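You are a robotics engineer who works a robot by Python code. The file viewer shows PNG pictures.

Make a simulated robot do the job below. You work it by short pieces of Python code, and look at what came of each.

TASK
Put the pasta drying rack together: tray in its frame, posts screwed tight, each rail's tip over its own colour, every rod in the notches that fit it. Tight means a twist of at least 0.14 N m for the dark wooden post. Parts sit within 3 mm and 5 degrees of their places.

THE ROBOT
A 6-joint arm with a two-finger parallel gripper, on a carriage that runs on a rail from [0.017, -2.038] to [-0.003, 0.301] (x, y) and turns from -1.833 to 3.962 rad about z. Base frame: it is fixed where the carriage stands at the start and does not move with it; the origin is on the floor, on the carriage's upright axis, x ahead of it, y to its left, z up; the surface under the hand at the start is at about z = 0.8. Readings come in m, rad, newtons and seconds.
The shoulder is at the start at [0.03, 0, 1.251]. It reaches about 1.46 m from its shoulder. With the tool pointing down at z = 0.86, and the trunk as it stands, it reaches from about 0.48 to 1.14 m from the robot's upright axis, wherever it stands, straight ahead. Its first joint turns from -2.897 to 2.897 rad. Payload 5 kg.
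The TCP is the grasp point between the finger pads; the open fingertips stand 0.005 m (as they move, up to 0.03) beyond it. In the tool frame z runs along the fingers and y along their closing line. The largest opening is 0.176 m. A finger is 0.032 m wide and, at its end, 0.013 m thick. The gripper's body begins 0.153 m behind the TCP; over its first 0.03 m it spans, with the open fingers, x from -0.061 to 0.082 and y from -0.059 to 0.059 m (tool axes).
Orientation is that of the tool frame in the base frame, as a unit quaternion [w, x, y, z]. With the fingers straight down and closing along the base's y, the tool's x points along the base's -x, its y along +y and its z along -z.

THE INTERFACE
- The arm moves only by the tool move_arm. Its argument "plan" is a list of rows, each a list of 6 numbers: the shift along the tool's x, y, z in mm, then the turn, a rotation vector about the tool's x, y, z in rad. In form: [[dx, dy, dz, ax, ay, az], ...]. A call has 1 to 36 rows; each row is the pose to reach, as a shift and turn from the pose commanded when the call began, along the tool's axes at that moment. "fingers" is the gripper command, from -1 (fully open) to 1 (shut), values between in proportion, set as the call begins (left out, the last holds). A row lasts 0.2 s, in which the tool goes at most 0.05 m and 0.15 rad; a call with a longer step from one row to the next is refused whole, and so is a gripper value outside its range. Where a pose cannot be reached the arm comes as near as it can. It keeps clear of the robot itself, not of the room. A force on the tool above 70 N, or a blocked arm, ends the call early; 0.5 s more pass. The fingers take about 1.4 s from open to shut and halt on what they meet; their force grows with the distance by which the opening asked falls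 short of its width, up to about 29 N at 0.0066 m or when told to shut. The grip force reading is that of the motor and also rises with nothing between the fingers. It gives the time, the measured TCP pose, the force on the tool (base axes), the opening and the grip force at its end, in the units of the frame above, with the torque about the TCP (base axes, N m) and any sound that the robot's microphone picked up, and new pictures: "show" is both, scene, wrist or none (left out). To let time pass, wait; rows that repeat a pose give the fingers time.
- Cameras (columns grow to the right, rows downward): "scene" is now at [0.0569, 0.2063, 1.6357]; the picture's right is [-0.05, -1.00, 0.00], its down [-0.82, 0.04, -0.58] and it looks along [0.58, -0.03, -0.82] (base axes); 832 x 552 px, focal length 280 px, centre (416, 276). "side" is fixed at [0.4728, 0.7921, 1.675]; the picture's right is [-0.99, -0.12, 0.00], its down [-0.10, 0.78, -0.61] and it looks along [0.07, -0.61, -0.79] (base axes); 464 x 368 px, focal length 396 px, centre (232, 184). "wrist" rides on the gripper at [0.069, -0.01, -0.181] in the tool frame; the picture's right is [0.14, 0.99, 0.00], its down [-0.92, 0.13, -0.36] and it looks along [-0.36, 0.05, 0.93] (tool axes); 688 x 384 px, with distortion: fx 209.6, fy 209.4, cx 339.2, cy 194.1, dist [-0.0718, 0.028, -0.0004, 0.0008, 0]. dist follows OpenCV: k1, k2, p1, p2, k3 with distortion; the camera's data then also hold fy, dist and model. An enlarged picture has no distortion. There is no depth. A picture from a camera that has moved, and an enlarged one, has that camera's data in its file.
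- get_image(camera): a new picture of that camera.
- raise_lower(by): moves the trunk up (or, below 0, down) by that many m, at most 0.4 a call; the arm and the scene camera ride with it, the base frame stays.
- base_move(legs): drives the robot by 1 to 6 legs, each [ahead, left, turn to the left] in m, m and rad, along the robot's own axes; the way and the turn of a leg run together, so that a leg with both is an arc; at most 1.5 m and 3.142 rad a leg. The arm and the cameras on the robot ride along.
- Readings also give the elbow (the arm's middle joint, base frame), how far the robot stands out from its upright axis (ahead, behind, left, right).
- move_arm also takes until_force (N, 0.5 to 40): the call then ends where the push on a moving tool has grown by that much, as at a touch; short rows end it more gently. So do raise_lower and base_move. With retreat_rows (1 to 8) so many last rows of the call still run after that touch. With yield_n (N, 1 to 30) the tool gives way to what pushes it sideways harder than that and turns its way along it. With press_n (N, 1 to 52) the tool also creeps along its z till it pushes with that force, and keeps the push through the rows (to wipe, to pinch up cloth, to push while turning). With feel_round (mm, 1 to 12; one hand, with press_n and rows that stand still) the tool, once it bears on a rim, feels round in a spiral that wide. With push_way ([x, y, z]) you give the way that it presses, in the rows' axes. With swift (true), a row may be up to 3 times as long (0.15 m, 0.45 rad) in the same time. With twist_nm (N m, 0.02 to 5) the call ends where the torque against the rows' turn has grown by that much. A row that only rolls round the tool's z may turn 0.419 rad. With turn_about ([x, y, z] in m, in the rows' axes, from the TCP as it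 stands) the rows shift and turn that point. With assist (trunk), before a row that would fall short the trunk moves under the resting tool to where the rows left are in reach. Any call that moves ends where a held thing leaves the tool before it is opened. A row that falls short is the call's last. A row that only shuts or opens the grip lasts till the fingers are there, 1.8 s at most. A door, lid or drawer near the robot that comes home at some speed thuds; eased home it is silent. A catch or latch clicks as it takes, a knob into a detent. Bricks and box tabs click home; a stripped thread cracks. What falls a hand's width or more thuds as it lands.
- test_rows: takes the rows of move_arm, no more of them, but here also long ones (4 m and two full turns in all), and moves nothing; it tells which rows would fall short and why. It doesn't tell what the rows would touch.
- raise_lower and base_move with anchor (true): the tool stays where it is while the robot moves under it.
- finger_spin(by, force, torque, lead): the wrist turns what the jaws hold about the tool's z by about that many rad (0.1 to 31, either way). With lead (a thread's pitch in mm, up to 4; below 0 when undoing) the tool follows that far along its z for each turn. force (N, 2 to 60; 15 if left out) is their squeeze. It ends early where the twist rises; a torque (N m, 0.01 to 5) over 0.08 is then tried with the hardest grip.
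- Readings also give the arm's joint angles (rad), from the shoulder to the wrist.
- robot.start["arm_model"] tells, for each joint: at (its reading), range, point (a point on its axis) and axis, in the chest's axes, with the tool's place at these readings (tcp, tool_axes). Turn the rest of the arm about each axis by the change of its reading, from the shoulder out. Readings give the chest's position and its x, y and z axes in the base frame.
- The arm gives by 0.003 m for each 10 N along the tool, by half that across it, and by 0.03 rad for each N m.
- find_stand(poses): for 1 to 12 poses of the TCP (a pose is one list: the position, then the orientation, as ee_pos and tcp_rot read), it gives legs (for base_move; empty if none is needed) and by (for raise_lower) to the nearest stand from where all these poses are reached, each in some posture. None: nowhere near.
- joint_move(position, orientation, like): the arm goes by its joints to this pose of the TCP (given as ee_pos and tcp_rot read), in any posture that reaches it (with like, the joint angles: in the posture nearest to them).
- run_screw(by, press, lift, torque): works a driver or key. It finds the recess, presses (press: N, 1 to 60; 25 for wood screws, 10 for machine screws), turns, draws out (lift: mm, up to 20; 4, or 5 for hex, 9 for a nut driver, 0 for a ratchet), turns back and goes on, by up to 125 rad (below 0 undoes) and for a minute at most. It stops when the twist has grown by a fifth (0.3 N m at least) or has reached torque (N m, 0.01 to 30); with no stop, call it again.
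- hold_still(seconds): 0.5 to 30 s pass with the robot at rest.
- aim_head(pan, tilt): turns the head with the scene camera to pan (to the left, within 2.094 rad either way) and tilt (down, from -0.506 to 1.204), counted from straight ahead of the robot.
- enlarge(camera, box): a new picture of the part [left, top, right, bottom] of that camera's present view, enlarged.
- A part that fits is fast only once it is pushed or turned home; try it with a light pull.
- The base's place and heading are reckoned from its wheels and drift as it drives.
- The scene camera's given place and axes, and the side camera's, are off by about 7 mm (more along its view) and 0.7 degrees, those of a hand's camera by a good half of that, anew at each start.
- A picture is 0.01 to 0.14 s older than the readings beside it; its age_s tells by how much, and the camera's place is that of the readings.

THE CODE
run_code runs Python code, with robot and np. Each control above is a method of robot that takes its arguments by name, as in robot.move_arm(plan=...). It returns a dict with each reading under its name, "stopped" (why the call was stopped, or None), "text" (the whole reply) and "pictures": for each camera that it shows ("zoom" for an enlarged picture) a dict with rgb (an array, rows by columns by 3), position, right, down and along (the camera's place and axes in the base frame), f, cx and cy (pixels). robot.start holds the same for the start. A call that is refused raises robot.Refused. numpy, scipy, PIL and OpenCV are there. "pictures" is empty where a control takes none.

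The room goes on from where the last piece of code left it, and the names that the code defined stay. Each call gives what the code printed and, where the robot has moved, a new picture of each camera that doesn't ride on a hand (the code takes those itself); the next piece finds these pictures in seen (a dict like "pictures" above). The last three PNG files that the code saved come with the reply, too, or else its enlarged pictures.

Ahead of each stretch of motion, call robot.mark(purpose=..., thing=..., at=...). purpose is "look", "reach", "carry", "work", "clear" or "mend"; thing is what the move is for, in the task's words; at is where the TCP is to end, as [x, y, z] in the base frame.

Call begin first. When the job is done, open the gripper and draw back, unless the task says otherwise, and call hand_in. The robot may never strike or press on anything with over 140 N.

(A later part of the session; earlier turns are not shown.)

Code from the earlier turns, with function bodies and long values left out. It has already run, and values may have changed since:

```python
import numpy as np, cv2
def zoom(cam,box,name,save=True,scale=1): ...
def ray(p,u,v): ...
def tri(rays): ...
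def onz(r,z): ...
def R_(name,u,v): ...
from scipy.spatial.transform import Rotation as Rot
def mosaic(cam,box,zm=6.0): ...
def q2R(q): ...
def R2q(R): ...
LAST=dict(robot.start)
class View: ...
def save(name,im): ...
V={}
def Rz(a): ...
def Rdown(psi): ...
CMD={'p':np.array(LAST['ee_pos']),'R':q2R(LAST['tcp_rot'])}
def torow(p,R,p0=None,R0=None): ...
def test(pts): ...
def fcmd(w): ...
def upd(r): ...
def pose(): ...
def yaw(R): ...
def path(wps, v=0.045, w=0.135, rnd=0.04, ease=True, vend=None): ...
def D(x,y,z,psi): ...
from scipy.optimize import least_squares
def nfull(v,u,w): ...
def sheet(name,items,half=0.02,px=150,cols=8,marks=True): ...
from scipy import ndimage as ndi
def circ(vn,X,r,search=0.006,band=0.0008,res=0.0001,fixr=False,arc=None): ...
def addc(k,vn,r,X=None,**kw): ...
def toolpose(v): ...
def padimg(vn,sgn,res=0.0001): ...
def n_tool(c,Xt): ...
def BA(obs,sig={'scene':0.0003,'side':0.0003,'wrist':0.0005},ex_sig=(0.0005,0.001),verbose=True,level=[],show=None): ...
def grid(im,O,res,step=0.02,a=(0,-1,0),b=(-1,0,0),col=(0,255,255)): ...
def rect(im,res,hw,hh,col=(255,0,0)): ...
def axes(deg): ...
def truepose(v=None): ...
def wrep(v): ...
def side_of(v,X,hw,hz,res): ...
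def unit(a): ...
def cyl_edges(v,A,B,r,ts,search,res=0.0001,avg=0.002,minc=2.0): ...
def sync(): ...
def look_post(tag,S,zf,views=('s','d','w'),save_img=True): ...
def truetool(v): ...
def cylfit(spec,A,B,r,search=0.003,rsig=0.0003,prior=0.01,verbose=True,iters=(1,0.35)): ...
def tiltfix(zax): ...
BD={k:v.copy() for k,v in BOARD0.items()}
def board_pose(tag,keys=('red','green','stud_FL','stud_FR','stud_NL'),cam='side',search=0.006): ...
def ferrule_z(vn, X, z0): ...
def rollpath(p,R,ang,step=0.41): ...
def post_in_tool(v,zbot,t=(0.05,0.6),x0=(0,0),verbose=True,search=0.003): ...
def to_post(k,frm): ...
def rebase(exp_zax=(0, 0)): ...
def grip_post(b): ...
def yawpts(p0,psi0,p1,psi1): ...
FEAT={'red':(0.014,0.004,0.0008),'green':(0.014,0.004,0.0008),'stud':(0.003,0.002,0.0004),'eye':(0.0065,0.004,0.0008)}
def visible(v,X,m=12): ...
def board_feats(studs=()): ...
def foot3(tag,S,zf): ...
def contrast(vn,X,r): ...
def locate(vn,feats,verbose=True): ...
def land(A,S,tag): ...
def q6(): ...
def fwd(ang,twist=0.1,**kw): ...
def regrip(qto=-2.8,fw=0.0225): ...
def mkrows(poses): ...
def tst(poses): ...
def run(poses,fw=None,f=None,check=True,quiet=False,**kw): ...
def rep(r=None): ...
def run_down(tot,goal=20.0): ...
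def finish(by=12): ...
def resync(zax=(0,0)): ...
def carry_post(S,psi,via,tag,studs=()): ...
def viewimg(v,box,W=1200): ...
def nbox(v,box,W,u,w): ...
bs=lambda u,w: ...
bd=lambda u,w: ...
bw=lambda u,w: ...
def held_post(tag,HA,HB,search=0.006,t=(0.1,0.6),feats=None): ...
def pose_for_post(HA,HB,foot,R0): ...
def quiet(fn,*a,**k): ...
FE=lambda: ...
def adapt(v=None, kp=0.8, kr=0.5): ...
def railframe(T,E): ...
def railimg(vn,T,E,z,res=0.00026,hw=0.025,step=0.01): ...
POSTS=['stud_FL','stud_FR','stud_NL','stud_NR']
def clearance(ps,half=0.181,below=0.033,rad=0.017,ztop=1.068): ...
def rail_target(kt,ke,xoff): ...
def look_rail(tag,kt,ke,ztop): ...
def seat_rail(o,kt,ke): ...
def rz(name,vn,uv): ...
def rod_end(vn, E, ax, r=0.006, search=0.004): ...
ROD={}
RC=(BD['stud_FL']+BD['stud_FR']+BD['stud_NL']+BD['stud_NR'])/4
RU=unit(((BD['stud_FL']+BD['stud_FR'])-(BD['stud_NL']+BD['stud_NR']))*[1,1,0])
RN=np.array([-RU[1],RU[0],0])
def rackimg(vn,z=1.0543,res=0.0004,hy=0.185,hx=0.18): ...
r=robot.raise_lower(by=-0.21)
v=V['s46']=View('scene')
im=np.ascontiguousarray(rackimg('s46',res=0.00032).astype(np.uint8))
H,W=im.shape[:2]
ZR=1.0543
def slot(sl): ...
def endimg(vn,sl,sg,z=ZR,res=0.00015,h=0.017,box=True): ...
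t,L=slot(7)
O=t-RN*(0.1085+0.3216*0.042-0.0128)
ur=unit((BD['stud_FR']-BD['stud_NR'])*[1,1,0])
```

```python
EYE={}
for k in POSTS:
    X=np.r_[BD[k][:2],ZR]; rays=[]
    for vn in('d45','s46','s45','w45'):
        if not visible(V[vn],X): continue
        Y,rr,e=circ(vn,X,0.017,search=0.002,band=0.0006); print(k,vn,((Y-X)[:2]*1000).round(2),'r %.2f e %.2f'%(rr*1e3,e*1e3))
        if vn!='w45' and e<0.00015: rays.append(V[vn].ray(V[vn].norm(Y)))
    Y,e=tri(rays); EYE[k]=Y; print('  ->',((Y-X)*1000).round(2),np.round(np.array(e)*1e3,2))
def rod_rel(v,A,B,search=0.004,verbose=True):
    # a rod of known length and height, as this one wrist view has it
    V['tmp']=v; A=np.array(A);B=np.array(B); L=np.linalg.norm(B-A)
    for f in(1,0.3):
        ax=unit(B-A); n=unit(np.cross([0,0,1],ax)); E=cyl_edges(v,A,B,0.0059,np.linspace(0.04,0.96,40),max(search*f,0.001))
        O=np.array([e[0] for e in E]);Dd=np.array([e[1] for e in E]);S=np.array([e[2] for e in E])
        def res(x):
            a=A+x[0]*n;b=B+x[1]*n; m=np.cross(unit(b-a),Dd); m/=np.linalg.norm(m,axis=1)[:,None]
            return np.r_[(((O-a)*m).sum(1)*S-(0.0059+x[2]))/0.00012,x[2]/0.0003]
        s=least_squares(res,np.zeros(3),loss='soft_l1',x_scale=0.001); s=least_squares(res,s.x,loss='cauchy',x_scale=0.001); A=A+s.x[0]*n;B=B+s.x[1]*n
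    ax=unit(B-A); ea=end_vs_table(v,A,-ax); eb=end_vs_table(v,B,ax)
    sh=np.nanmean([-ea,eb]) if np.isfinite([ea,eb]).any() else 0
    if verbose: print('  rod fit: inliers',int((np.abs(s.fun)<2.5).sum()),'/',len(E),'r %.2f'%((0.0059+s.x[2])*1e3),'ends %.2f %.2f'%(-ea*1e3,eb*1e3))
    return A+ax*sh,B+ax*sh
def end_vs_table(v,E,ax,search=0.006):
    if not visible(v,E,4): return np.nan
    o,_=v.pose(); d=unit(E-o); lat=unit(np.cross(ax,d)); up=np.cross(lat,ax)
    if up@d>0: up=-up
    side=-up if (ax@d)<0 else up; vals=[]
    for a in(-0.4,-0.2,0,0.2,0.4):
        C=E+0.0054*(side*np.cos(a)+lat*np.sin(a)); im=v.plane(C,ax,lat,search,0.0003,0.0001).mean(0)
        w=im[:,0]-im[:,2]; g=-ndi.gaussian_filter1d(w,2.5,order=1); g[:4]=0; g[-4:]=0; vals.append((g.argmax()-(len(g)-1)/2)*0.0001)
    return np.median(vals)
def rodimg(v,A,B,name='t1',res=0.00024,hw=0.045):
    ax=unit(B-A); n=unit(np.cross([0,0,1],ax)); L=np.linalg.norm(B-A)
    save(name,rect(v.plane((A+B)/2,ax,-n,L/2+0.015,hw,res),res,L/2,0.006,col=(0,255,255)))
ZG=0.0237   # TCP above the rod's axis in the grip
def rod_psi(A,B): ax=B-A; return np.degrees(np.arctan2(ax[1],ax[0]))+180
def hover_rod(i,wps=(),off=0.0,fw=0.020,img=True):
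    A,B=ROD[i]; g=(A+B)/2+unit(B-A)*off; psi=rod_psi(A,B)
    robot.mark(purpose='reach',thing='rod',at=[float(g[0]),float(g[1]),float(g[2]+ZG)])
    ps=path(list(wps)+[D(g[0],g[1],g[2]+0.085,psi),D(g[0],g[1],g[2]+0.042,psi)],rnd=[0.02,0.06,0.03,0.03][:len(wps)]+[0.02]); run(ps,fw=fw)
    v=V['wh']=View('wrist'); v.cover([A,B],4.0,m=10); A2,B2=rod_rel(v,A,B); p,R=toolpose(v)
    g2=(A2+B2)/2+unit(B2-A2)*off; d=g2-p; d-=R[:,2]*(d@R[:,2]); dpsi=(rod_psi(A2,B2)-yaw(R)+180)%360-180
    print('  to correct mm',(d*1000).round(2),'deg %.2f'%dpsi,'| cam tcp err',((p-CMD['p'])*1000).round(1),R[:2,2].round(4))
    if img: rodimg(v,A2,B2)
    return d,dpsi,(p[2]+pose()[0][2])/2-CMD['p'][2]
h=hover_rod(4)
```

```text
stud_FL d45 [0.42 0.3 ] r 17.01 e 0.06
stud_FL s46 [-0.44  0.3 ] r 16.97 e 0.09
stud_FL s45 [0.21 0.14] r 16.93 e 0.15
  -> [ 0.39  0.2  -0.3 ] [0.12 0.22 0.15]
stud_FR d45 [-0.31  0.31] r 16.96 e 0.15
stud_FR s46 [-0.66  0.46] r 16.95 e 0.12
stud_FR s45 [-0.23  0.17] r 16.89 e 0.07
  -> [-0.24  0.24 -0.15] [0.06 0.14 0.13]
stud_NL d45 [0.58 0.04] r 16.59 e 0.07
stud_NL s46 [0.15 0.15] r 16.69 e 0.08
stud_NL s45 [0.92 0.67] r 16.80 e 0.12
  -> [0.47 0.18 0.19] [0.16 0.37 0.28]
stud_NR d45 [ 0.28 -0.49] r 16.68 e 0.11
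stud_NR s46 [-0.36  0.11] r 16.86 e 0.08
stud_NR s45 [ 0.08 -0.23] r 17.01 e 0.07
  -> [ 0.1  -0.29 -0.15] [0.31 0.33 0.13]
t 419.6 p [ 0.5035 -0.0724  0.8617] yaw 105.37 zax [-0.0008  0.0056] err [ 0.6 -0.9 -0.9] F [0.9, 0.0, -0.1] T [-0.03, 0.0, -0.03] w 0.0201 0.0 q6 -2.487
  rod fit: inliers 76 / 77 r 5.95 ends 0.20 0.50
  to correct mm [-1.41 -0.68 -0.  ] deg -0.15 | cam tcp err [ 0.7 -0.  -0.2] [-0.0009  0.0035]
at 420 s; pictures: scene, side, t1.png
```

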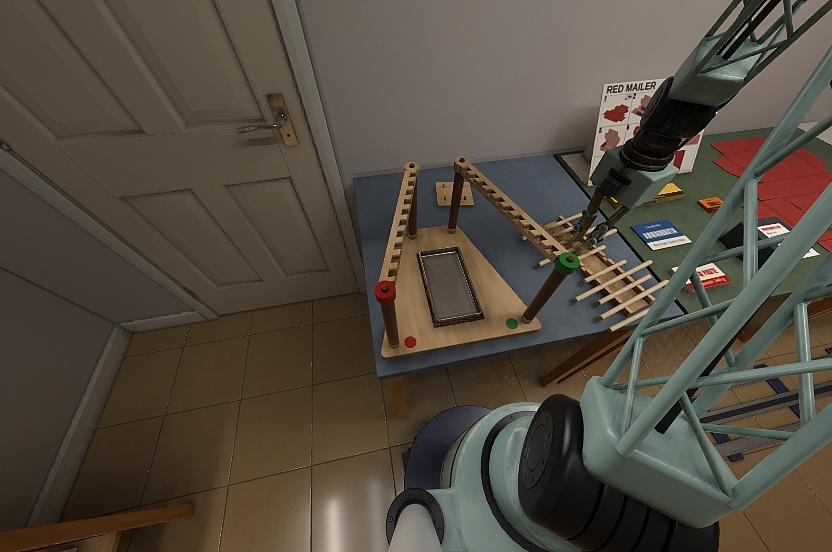

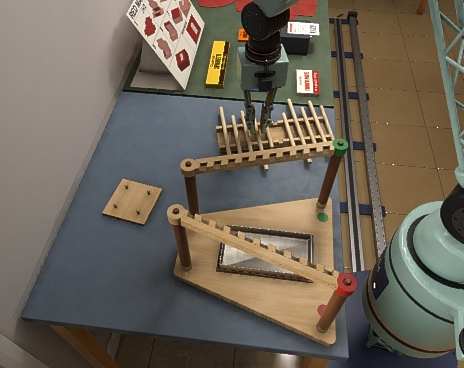

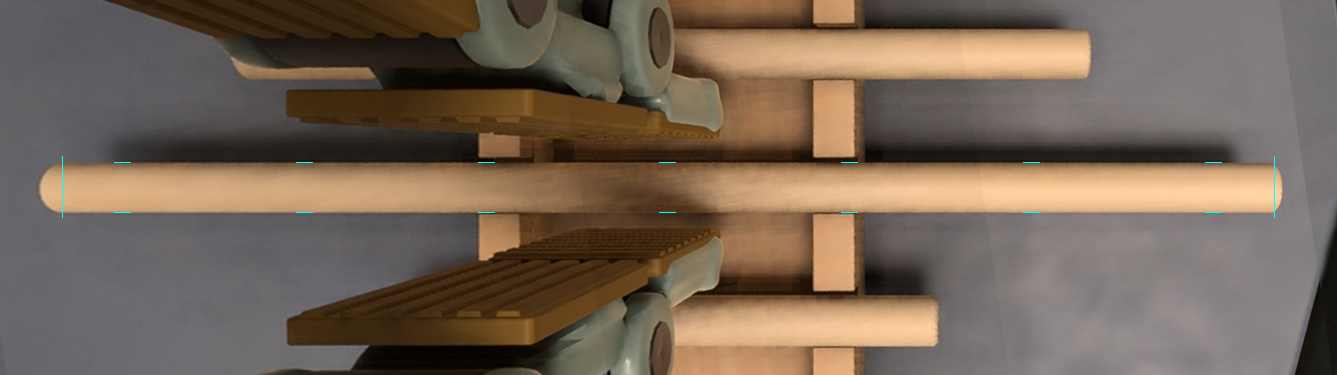

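```python
def grip_rod(i,h,off=0.0,zg=ZG,img=True):
    d,dpsi,dz=h; A,B=ROD[i]; g=(A+B)/2+unit(B-A)*off; psi=rod_psi(A,B)
    CMD['p']=np.array([g[0]-d[0],g[1]-d[1],CMD['p'][2]+0.7*dz]); CMD['R']=Rz(np.radians(psi-dpsi-yaw(CMD['R'])))@CMD['R']
    z0=CMD['p'][2]; z1=g[2]+zg
    run([D(g[0],g[1],z0+(z1-z0)*f,psi) for f in(0.2,0.55,0.85,1.0)])
    run([(CMD['p'],CMD['R'])],f=1.0)
    v=V['wg']=View('wrist'); v.cover([A,B],4.0,m=10); A2,B2=rod_rel(v,A,B,search=0.003); p,R=toolpose(v)
    a,b=R.T@(A2-p),R.T@(B2-p); print('  rod in tool',(a*1000).round(1),(b*1000).round(1),'middle',((a+b)*500).round(2))
    if img: rodimg(v,A2,B2)
    return a,b
hand=grip_rod(4,h)
```

```text
t 420.8 p [ 0.5025 -0.0735  0.8448] yaw 105.27 zax [-0.0016  0.0012] err [-0.4 -2.   0.5] F [-0.2, 0.1, -0.4] T [-0.03, -0.01, -0.04] w 0.0201 0.1 q6 -2.489
t 421.6 p [ 0.5028 -0.0736  0.8446] yaw 105.27 zax [-0.0016  0.0012] err [-0.1 -2.1  0.3] F [-0.8, -0.5, -0.2] T [-0.01, -0.02, -0.01] w 0.0118 28.9 q6 -2.487
   > mean force: [0.02, 0.24, 0.21]
  rod fit: inliers 60 / 77 r 5.95 ends -0.10 0.60
  rod in tool [-146.    -0.2   25. ] [144.7   0.2  24.5] middle [-0.62  0.01 24.71]
at 422 s; pictures: scene, side, t1.png
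```

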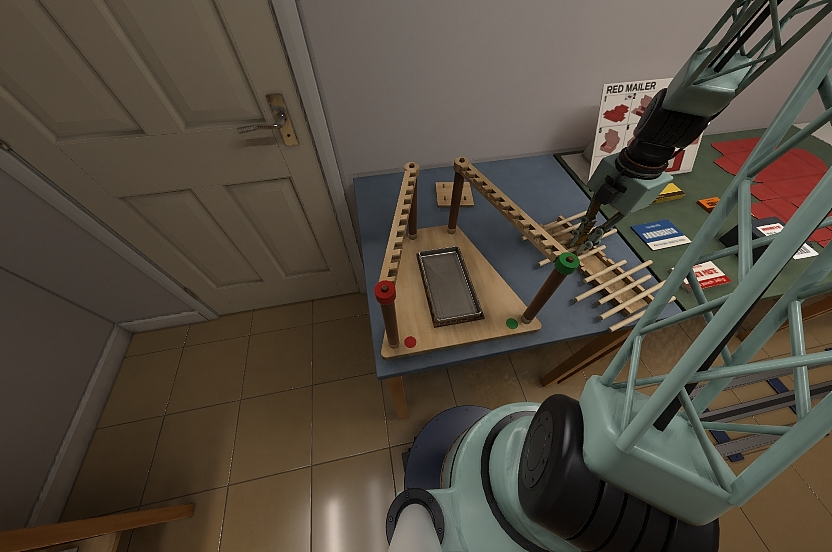

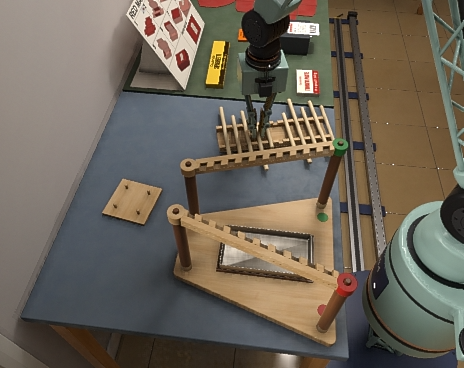

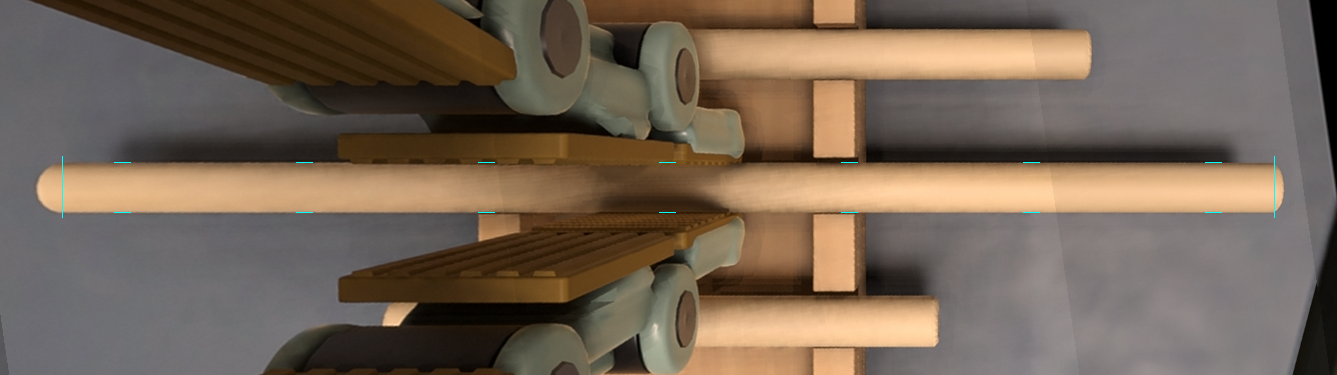

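```python
RC=RC+[0,0.0002,0]; PSI_R=np.degrees(np.arctan2(RN[1],RN[0]))
def seg_clear(ps,hand):
    m=9; rails=[(BD['stud_FR'][:2],BD['stud_NR'][:2]),(BD['stud_FL'][:2],BD['stud_NL'][:2])]
    for p,R in ps:
        for t in np.linspace(0,1,15):
            X=p+R@(hand[0]+(hand[1]-hand[0])*t)
            for a,b in rails:
                s=np.clip((X[:2]-a)@(b-a)/((b-a)@(b-a)),0,1); dh=max(np.linalg.norm(X[:2]-a-s*(b-a))-0.017,0)
                m=min(m,np.hypot(dh,max(X[2]-1.061,0))-0.006)
    return m
def carry_rod(sl,hand):
    t,L=slot(sl); R=Rdown(np.radians(PSI_R)); mid=(hand[0]+hand[1])/2; tp=np.r_[t[:2],1.0655]-R@mid
    robot.mark(purpose='carry',thing='rod',at=[float(tp[0]),float(tp[1]),float(tp[2]-0.015)])
    p=CMD['p'].copy(); y0=yaw(CMD['R']); reach=-hand[0][0]
    yv=max(p[1],0.125-reach); xv=p[0]+(tp[0]-p[0])*(yv-p[1])/(tp[1]-p[1])
    ps=path([D(p[0],p[1],p[2]+0.05,y0),D(xv,yv,1.128,(y0+PSI_R)/2),D(tp[0],tp[1],1.124,PSI_R),D(*tp,PSI_R)],rnd=[0.02,0.06,0.016])
    c=seg_clear(ps[:-3],hand); print('rows',len(ps),'clear %.3f'%c); assert c>0.015
    run(ps)
def rack_feats(): return board_feats()+[('eye17',EYE[k]) for k in POSTS]
FEAT['eye17']=(0.01695,0.004,0.0006)
def locate(vn,feats,verbose=True):
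    v=V[vn]; v.extra=np.zeros(6); obs=[]; names=[]
    for kind,X in feats:
        if not visible(v,X): continue
        r_,se,ba=FEAT[kind]; v.cover([X],5.0 if kind!='eye17' else 3.5); Y,rr,e=circ(vn,X,r_,search=se,band=ba); c=contrast(vn,Y,r_) if kind!='eye17' else 99
        ok=e<0.0001 and abs(rr-r_)<(0.00015 if kind!='eye17' else 0.00025) and c>20
        if verbose: print('   ',kind,X[:2].round(2),((Y-X)[:2]*1000).round(1),'r %.2f e %.2f c %d'%(rr*1e3,e*1e3,c),ok)
        if ok: obs.append((X,v.norm(Y)))
    if not obs: print('no marks'); return
    Xs=np.array([o[0] for o in obs]); N=np.array([o[1] for o in obs]); sg=np.array([[0.0005 if X[2]<1 else 0.0009] for X in Xs])
    s=least_squares(lambda e:np.r_[((v.norm(Xs,extra=e)-N)/sg).ravel(),e/np.repeat((0.0007,0.0012),3)],np.zeros(6)+1e-9,loss='soft_l1',f_scale=2,x_scale=0.001); v.extra=s.x
    p,R=truetool(v); print('  located',len(obs),(s.x*1000).round(1),'res',np.abs(s.fun[:-6]).max().round(1),'tcp',p.round(4),'yaw %.2f'%yaw(R),R[:2,2].round(4))
def look_rod(sl,hand,verbose=False,name='t1'):
    t,L=slot(sl); v=V['wr']=View('wrist'); locate('wr',rack_feats(),verbose); p,R=truetool(v); A0,B0=p+R@hand[0],p+R@hand[1]
    v.cover([A0,B0],4.0,m=10); V['sr']=View('scene').cover([A0,B0],m=6); V['dr']=View('side').cover([A0,B0],4.0,m=6)
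    A,B,_=cylfit({k:(0.04,0.96,30) for k in('sr','dr','wr')},A0,B0,0.0059,search=0.0025,prior=0.002,verbose=verbose)
    f=lambda X:np.array([(X-t)@RU,(X-t)@RN,X[2]-1.0503])*1000
    print('  by hand: ends',f(A0).round(1),f(B0).round(1),'middle',f((A0+B0)/2).round(2))
    print('  by fit : ends',f(A).round(1),f(B).round(1),'middle',f((A+B)/2).round(2))
    ims=[]
    for vn in('wr','sr','dr'):
        for E,sg in((A,1),(B,-1)):
            vv=V[vn]; o,_=vv.pose(); ax=unit(B-A); d=unit(E-o); lat=unit(np.cross(ax,d)); lat*=np.sign(lat@-RU) or 1
            im=np.ascontiguousarray(vv.plane(E,ax,lat,0.017,0.022,0.00015).astype(np.uint8)); th=np.linspace(0,2*np.pi,25); up=np.cross(ax,lat)
            P=E+0.0055*(np.cos(th)[:,None]*lat+np.sin(th)[:,None]*up); Q=o+(P-o)*(((E-o)@up)/((P-o)@up))[:,None]
            for q in Q: im[int(round((im.shape[0]-1)/2+(q-E)@lat/0.00015))%im.shape[0],int(round((im.shape[1]-1)/2+(q-E)@ax/0.00015))%im.shape[1]]=(0,0,255)
            ims.append(im)
    save(name,np.hstack(ims)); return A,B
carry_rod(10,hand)
A,B=look_rod(10,hand,True)
save('w',cv2.resize(V['wr'].full['rgb'],None,fx=2,fy=2,interpolation=cv2.INTER_CUBIC))
```

```text
rows 18 clear 0.033
t 425.7 p [0.3439 0.3302 1.0891] yaw 89.68 zax [0. 0.] err [-2.  -1.8 -1.1] F [-0.1, 0.5, 0.5] T [-0.04, -0.05, 0.01] w 0.0118 28.9 q6 -1.424
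    red [0.31 0.45] [-3.4  0.7] r 13.99 e 0.41 c 24 False
    green [0.31 0.21] [-0.6 -1. ] r 13.94 e 0.04 c 151 True
    eye17 [0.63 0.39] [-1.6 -0.5] r 16.89 e 0.09 c 99 True
    eye17 [0.63 0.27] [-0.8 -0.1] r 16.84 e 0.07 c 99 True
    eye17 [0.32 0.49] [-0.5 -1.3] r 16.85 e 0.09 c 99 True
    eye17 [0.32 0.17] [ 0.  -0.3] r 16.54 e 0.06 c 99 False
  located 4 [ 0.4  0.1  0.2  1.9 -0.5 -1.2] res 1.0 tcp [0.3459 0.3318 1.0908] yaw 89.63 [-0.0006 -0.0004]
  cyl [0.3465 0.4778 1.0658] [0.345  0.1871 1.0658] {'sr': (53, 57, 0.01, 5.97), 'dr': (39, 47, 0.07, 6.02), 'wr': (41, 59, 0.13, 5.8)}
  by hand: ends [  0.4 145.2  15.5] [  -0.6 -145.5   16.1] middle [-0.06 -0.16 15.79]
  by fit : ends [ -0.  145.2  15.5] [  -0.3 -145.5   15.5] middle [-0.19 -0.16 15.5 ]
at 426 s; pictures: scene, side, t1.png, w.png
```

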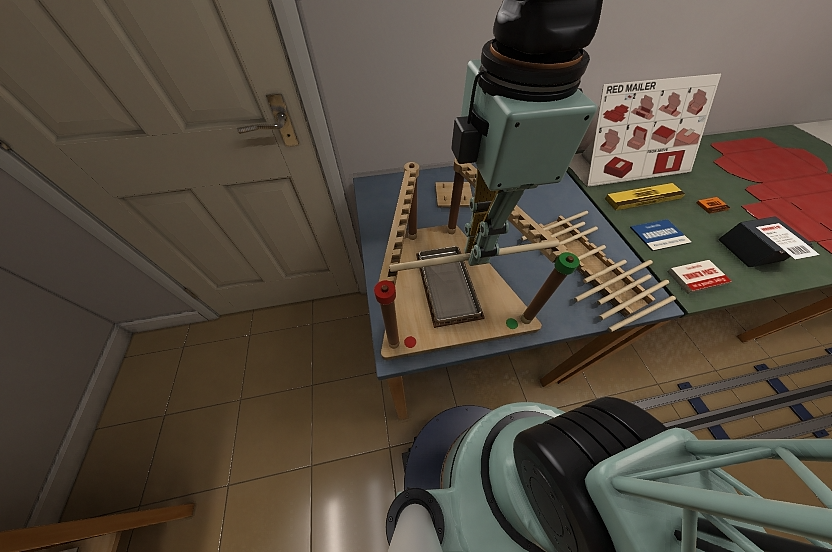

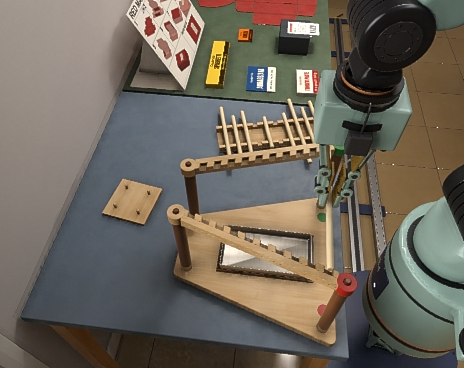

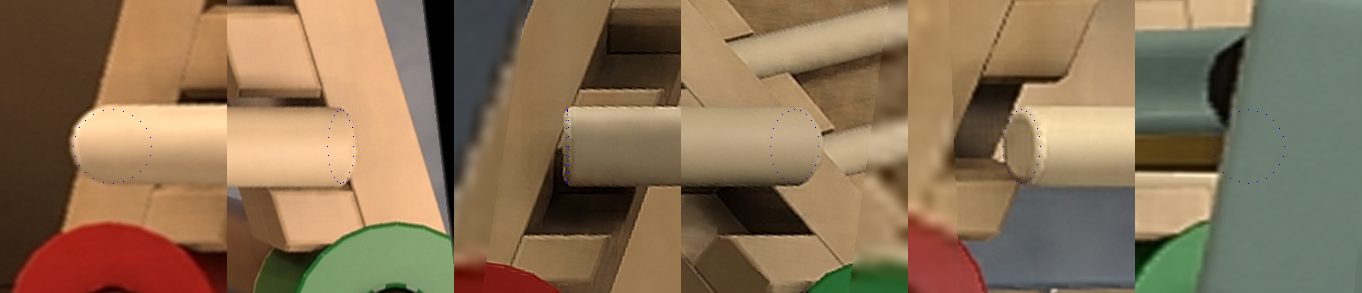

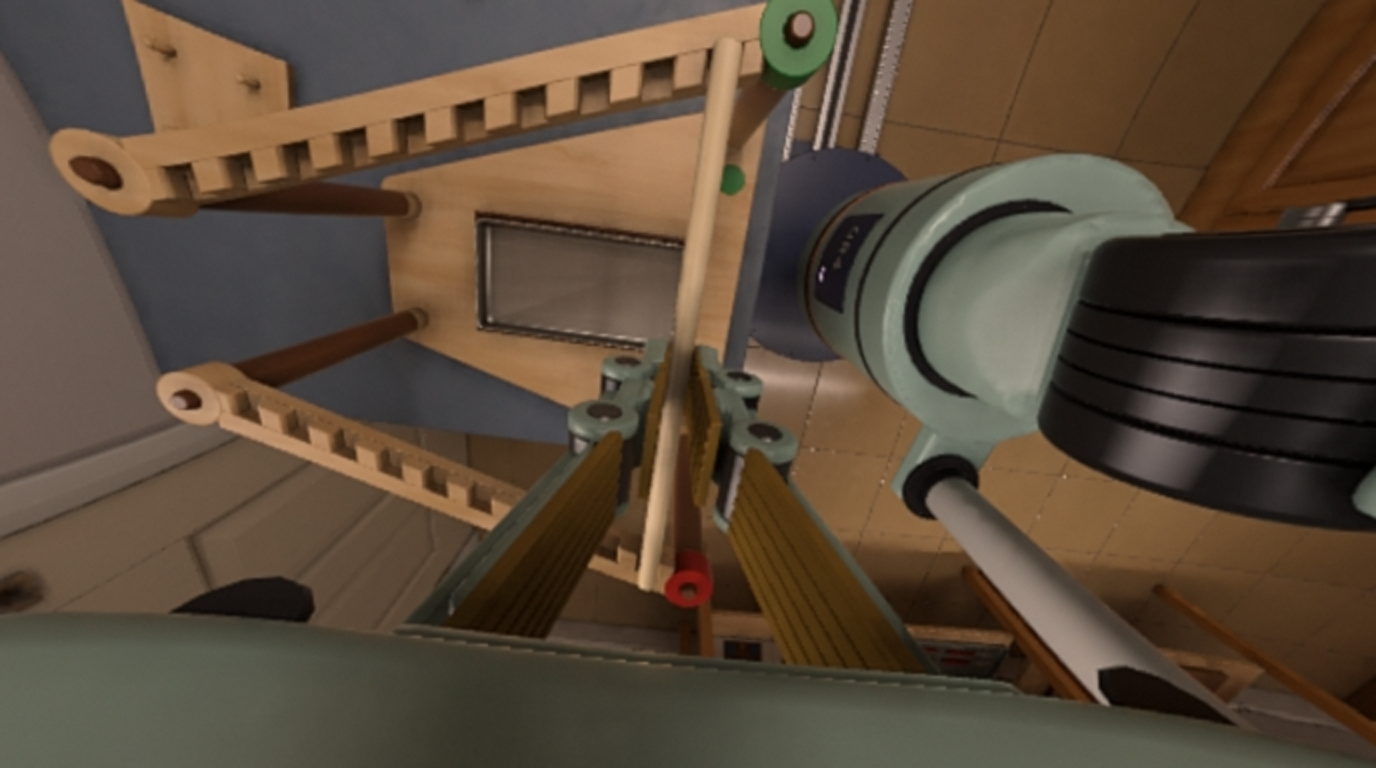

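```python
def lower_rod(sl,A,B,bias=0.0):
    t,L=slot(sl); m=(A+B)/2; d=t+RU*bias-m; d[2]=0; ax=A-B; dpsi=np.radians(PSI_R)-np.arctan2(ax[1],ax[0])
    p=CMD['p']+d; Rc=Rz(dpsi)@CMD['R']; h=m[2]-1.0503+0.0002
    r=run([(p-[0,0,h*f],Rc) for f in(0.1,0.28,0.48,0.68,0.86,1.0)],until_force=3)
    if r['stopped']: z=CMD['p'][2]; CMD['p']=np.r_[p[:2],z]; CMD['R']=Rc
    return r['stopped']
st=lower_rod(10,A,B)
A,B=look_rod(10,hand)
```

```text
t 427.2 p [0.3467 0.3304 1.0734] yaw 89.76 zax [-0.0014  0.0014] err [ 0.6 -1.7 -1.1] F [-0.4, 0.0, -0.5] T [0.0, 0.01, 0.01] w 0.0118 28.7 q6 -1.426
  located 1 [ 0.8 -0.1 -0.1 -0.2 -0.9  0.1] res 0.3 tcp [0.3465 0.3327 1.0741] yaw 89.68 [-0.0001  0.0014]
  by hand: ends [  0.9 146.1  -0.9] [   0.2 -144.6   -0.8] middle [ 0.57  0.73 -0.87]
  by fit : ends [  0.8 146.1  -0.6] [   0.5 -144.6   -0.5] middle [ 0.61  0.73 -0.53]
at 427 s; pictures: scene, side, t1.png
```

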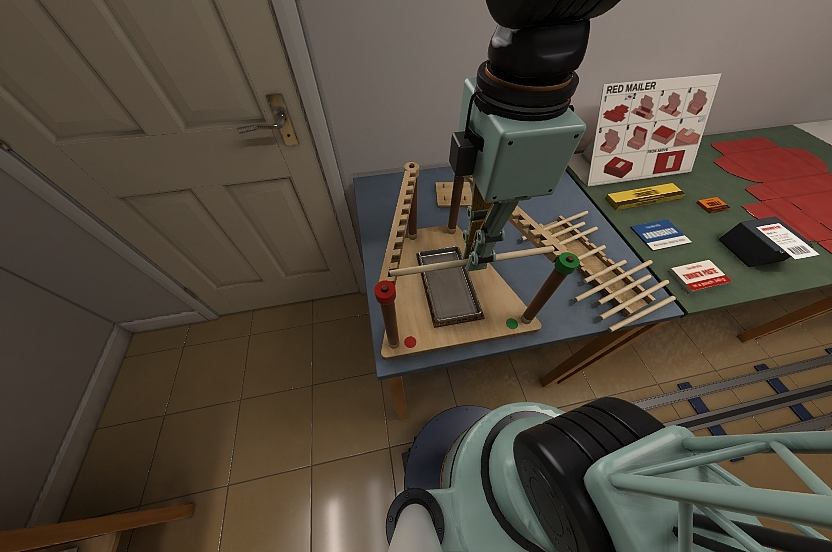

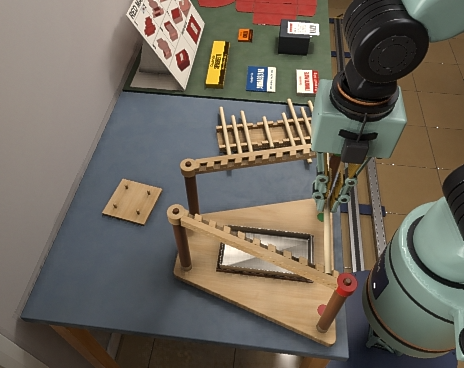

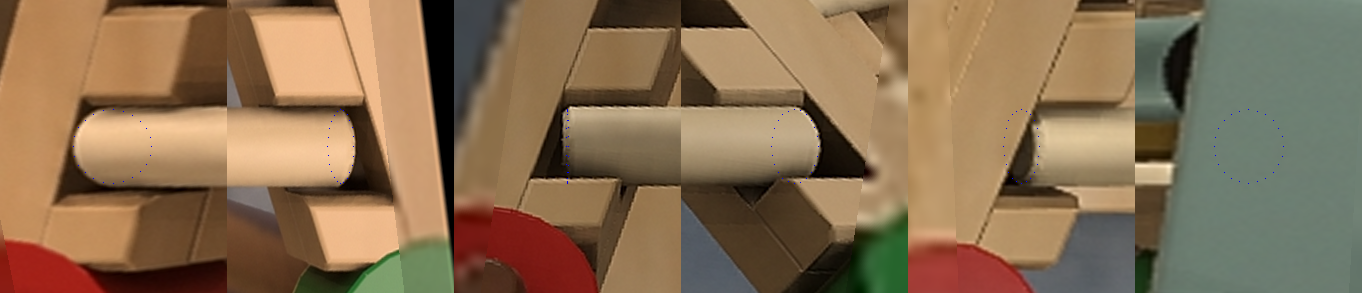

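```python
WO=0.016
def next_rod(i,off=0.0,img=True):
    p=CMD['p'].copy(); robot.mark(purpose='clear',thing='rod',at=[float(p[0]),float(p[1]),1.12])
    run([(CMD['p'],CMD['R'])],fw=WO)
    A,B=ROD[i]; g=(A+B)/2+unit(B-A)*off; psi=rod_psi(A,B); yv=0.075; xv=p[0]+(g[0]-p[0])*(p[1]-yv)/(p[1]-g[1])
    return hover_rod(i,[D(p[0],p[1],1.125,PSI_R),D(max(xv,0.37),yv,1.122,(PSI_R+psi)/2),D(g[0],g[1],0.97,psi)],off=off,fw=None,img=img)
h=next_rod(7)
hand=grip_rod(7,h)
```

```text
t 427.8 p [0.3467 0.3305 1.0734] yaw 89.76 zax [-0.0014  0.0014] err [ 0.6 -1.6 -1.1] F [0.7, -0.7, 0.7] T [-0.01, 0.01, 0.01] w 0.0157 0.0 q6 -1.424
   > mean force: [-0.06, -0.05, -0.17]
t 431.8 p [ 0.3775 -0.1068  0.8622] yaw 104.79 zax [-0.0056 -0.0007] err [-1.8 -1.7 -0.2] F [0.4, 1.0, -0.3] T [0.03, -0.05, -0.03] w 0.0157 0.1 q6 -2.663
  rod fit: inliers 76 / 78 r 5.96 ends -0.60 0.50
  to correct mm [ 0.75  1.23 -0.  ] deg 0.30 | cam tcp err [-0.8 -1.4  0.8] [-0.0059  0.0022]
t 432.8 p [ 0.3802 -0.1053  0.8427] yaw 105.44 zax [-0.0032  0.0024] err [ 0.9 -0.2 -1.4] F [0.7, -0.2, 0.5] T [0.0, 0.04, 0.02] w 0.0157 0.0 q6 -2.665
t 433.6 p [ 0.3801 -0.1052  0.8428] yaw 105.44 zax [-0.0032  0.0024] err [ 0.8 -0.1 -1.3] F [-1.3, -0.9, 0.2] T [-0.02, -0.01, 0.0] w 0.0114 28.7 q6 -2.665
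   > mean force: [0.1, -0.15, 0.08]
  rod fit: inliers 58 / 79 r 5.96 ends -1.40 0.00
  rod in tool [-135.9    0.    25.2] [137.    0.1  25.1] middle [ 0.55  0.05 25.15]
at 434 s; pictures: scene, side, t1.png
```

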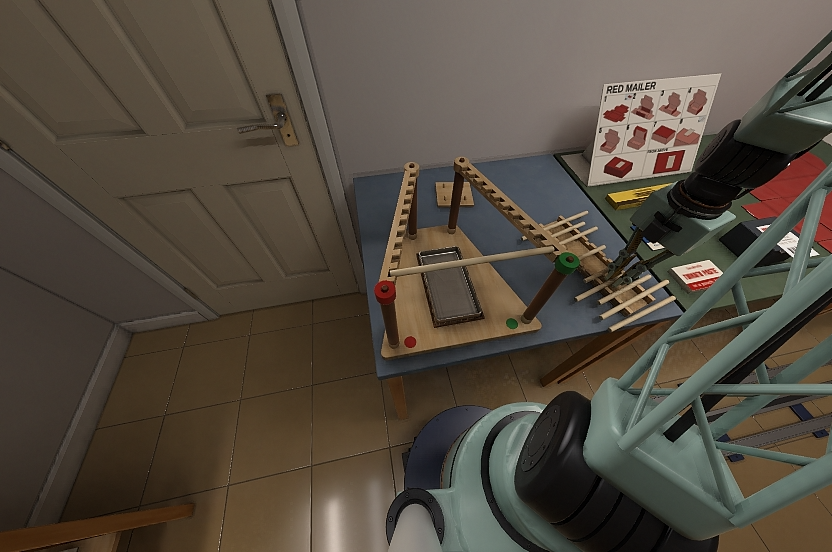

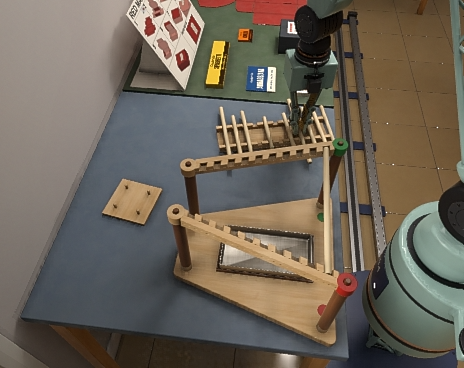

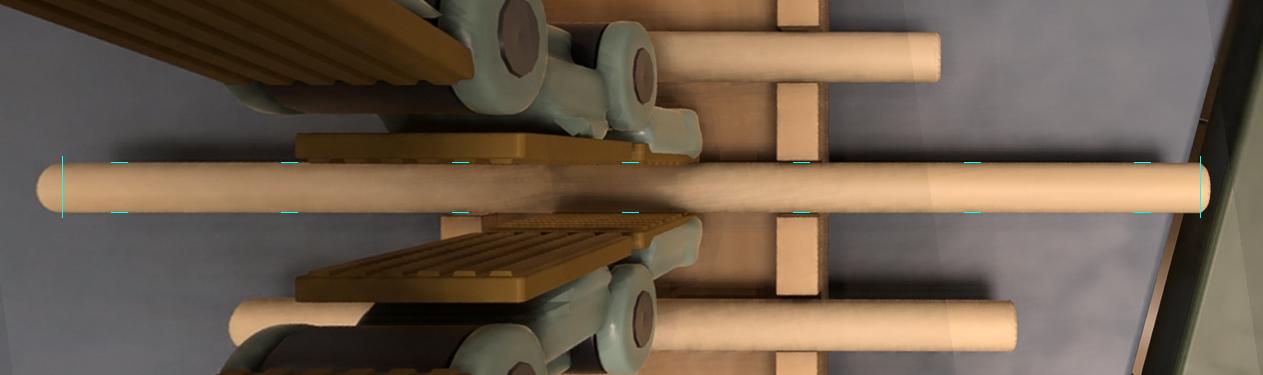

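```python
def rod_rel(v,A,B,search=0.004,verbose=True):
    V['tmp']=v; A=np.array(A);B=np.array(B); L=np.linalg.norm(B-A)
    for f in(1,0.3):
        ax=unit(B-A); n=unit(np.cross([0,0,1],ax)); E=cyl_edges(v,A,B,0.0059,np.linspace(0.04,0.96,40),max(search*f,0.001))
        O=np.array([e[0] for e in E]);Dd=np.array([e[1] for e in E]);S=np.array([e[2] for e in E])
        def res(x):
            a=A+x[0]*n;b=B+x[1]*n; m=np.cross(unit(b-a),Dd); m/=np.linalg.norm(m,axis=1)[:,None]
            return np.r_[(((O-a)*m).sum(1)*S-(0.0059+x[2]))/0.00012,x[2]/0.0003]
        s=least_squares(res,np.zeros(3),loss='soft_l1',x_scale=0.001); s=least_squares(res,s.x,loss='cauchy',x_scale=0.001); A=A+s.x[0]*n;B=B+s.x[1]*n
    ax=unit(B-A); ea=end_vs_table(v,A,-ax); eb=end_vs_table(v,B,ax)
    if verbose: print('  rod fit: inliers',int((np.abs(s.fun)<2.5).sum()),'/',len(E),'r %.2f'%((0.0059+s.x[2])*1e3),'ends %.2f %.2f'%(-ea*1e3,eb*1e3))
    sh=np.nanmean([-ea,eb]) if np.isfinite([ea,eb]).any() else 0; m=(A+B)/2+ax*sh
    if np.isfinite([ea,eb]).all() and abs(ea+eb)<0.003:
        o,_=v.pose(); k=L/(L+0.7*(ea+eb-0.0004)); m=o+k*(m-o)
    return m-ax*L/2,m+ax*L/2
v=V['wg']; A2,B2=rod_rel(v,*ROD[7],search=0.003); p,R=toolpose(v); hand=(R.T@(A2-p),R.T@(B2-p)); print((hand[0]+hand[1])*500)
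ZG=0.0229
carry_rod(9,hand)
A,B=look_rod(9,hand)
```

```text
rod fit: inliers 58 / 79 r 5.96 ends -1.40 0.00
[ 0.72653988  0.02917586 24.62683074]
rows 18 clear 0.033
t 437.6 p [0.3723 0.3347 1.09  ] yaw 89.84 zax [-0.0028  0.0028] err [-1.7  1.5 -0.1] F [0.4, 1.0, -0.8] T [0.02, -0.06, 0.02] w 0.0114 28.6 q6 -1.438
  located 3 [-0.3 -0.2 -0.8  0.3  1.1 -0.4] res 0.4 tcp [0.3726 0.3348 1.0906] yaw 89.81 [-0.0038  0.0035]
  by hand: ends [ -1.6 138.1  16.2] [  -1.4 -134.8   15.3] middle [-1.48  1.67 15.71]
  by fit : ends [ -1.6 138.1  16.1] [  -1.3 -134.8   15.5] middle [-1.48  1.67 15.81]
at 438 s; pictures: scene, side, t1.png
```

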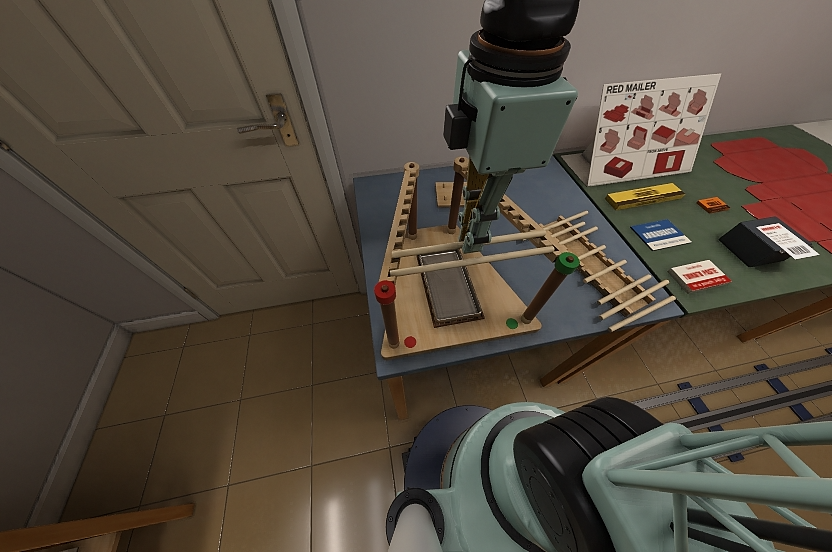

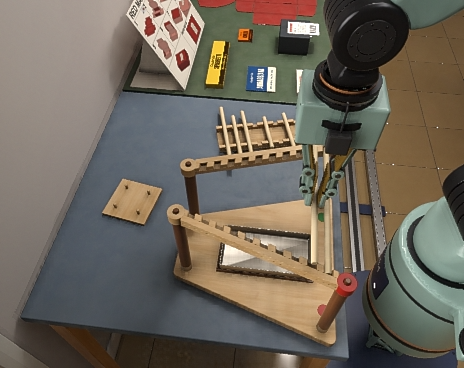

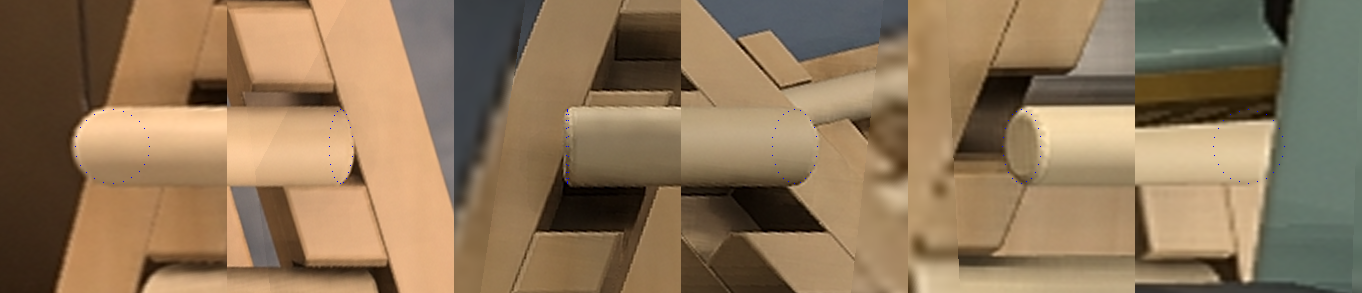

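```python
st=lower_rod(9,A,B)
A,B=look_rod(9,hand)
```

```text
t 439.1 p [0.3748 0.3325 1.0724] yaw 89.92 zax [0. 0.] err [-0.6  1.  -1.7] F [-0.9, 0.6, -0.5] T [0.02, 0.0, -0.05] w 0.0114 28.8 q6 -1.44
  located 1 [-0.1 -0.1 -0.1 -0.   0.1 -0.1] res 0.0 tcp [0.3746 0.3323 1.0739] yaw 90.02 [-0.002  -0.0005]
  by hand: ends [ -0.  135.6  -1.1] [   1.1 -137.3   -0.9] middle [ 0.55 -0.89 -1.02]
  by fit : ends [ -0.  135.6  -0.2] [   1.2 -137.3   -0.9] middle [ 0.57 -0.89 -0.57]
at 439 s; pictures: scene, side, t1.png
```

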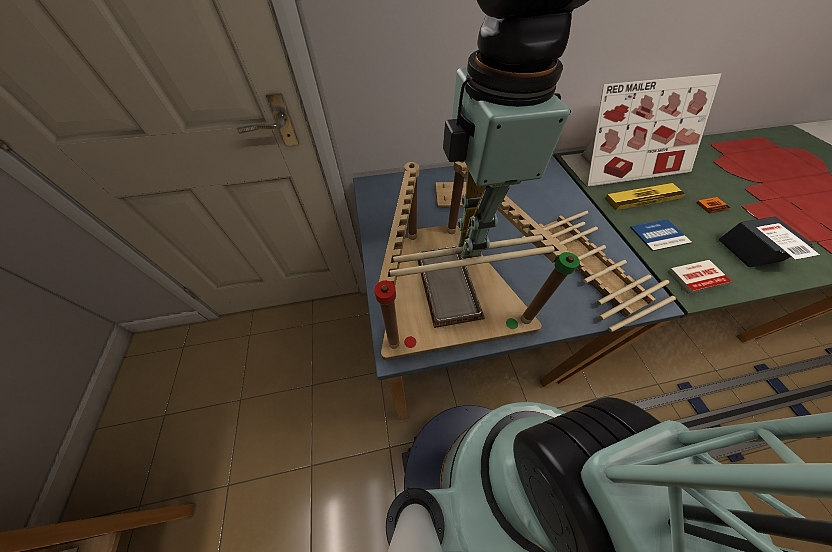

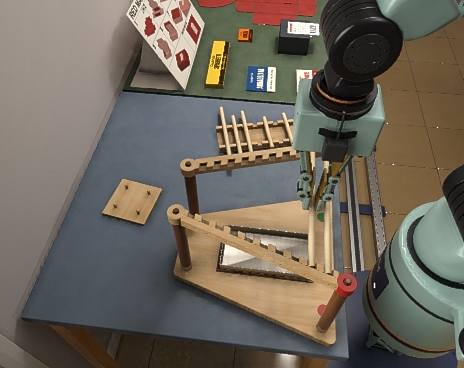

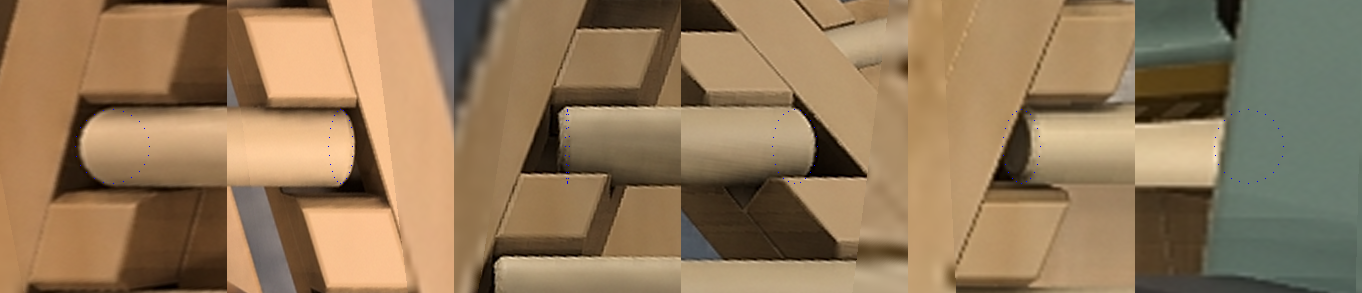

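```python
def do_rod(i,sl,off=0.0):
    h=next_rod(i,off,img=False); assert np.linalg.norm(h[0])<0.005 and abs(h[1])<1.5,h
    hand=grip_rod(i,h,off,zg=ZG,img=False); assert 0.0105<LAST['gripper_width']<0.013
    assert abs(np.linalg.norm(hand[1]-hand[0])-slot(sl)[1])<0.002
    carry_rod(sl,hand); assert 0.0105<LAST['gripper_width']<0.013
    A,B=look_rod(sl,hand,name='t1'); m=(A+B)/2-slot(sl)[0]; assert np.linalg.norm(m[:2])<0.004 and abs(A[2]-B[2])<0.003
    st=lower_rod(sl,A,B); A,B=look_rod(sl,hand,name='t2'); return hand,A,B,st
hand,A,B,st=do_rod(1,8)
```

```text
t 439.7 p [0.3747 0.3325 1.0727] yaw 89.92 zax [0.0014 0.0014] err [-0.7  1.  -1.4] F [0.1, 0.6, -0.5] T [0.03, -0.02, 0.01] w 0.0155 0.0 q6 -1.44
   > mean force: [0.1, 0.1, -0.19]
t 443.5 p [ 0.5969 -0.045   0.8609] yaw 105.37 zax [-0.004 -0.002] err [ 1.4  1.6 -1.8] F [-0.6, -0.1, 0.2] T [-0.01, 0.01, -0.02] w 0.0155 0.1 q6 -2.356
  rod fit: inliers 69 / 74 r 5.98 ends -0.20 1.50
  to correct mm [-1.36 -2.34  0.01] deg -0.20 | cam tcp err [0.4 1.1 1.1] [-0.0063 -0.0012]
t 444.7 p [ 0.594  -0.0478  0.8422] yaw 105.37 zax [-0.0036 -0.0048] err [-1.5 -1.2 -1.4] F [0.2, -0.5, -0.5] T [0.0, 0.04, 0.0] w 0.0155 0.0 q6 -2.361
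t 445.4 p [ 0.5939 -0.0478  0.8422] yaw 105.37 zax [-0.0036 -0.0048] err [-1.6 -1.2 -1.4] F [-0.1, 0.1, -0.1] T [0.04, -0.01, 0.01] w 0.0118 28.8 q6 -2.361
   > mean force: [0.04, -0.08, 0.07]
  rod fit: inliers 60 / 75 r 5.95 ends 0.10 0.60
  rod in tool [-127.1   -0.1   22.4] [127.5   0.1  22.8] middle [ 0.19  0.01 22.62]
rows 18 clear 0.035
t 449.6 p [0.4    0.3313 1.0868] yaw 89.84 zax [ 0.0014 -0.0014] err [-2.  -1.2 -1.3] F [0.4, 0.4, 0.3] T [0.0, 0.04, 0.01] w 0.0118 29.1 q6 -1.443
  located 4 [ 0.9 -0.1 -0.9  1.1 -1.3  0.8] res 1.3 tcp [0.4012 0.3318 1.089 ] yaw 89.69 [ 0.0026 -0.0007]
  by hand: ends [ -0.4 126.6  16.2] [  -0.9 -128.1   16. ] middle [-0.67 -0.75 16.06]
  by fit : ends [ -0.5 126.6  15.6] [  -0.8 -128.1   15.5] middle [-0.67 -0.75 15.57]
t 451.6 p [0.4022 0.3334 1.0727] yaw 89.84 zax [ 0.0014 -0.0014] err [0. 0. 0.] F [-0.3, 0.9, -0.9] T [-0.01, -0.01, 0.0] w 0.0118 28.4 q6 -1.442
   > stopped in row 6: the force on the tool changed by as much as was asked; the commanded pose now lies on the row's line, as far along as the tool got
  located 4 [-0.3  0.4  0.3  1.1 -1.  -1.1] res 1.2 tcp [0.402  0.3324 1.0727] yaw 89.73 [0.0023 0.0002]
  by hand: ends [  0.2 127.2   0. ] [  -0.1 -127.4   -0.4] middle [ 0.07 -0.12 -0.19]
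  by fit : ends [  0.1 127.2  -0.6] [   0.  -127.4   -0.7] middle [ 0.05 -0.12 -0.62]
at 452 s; pictures: scene, side, t1.png, t2.png
```

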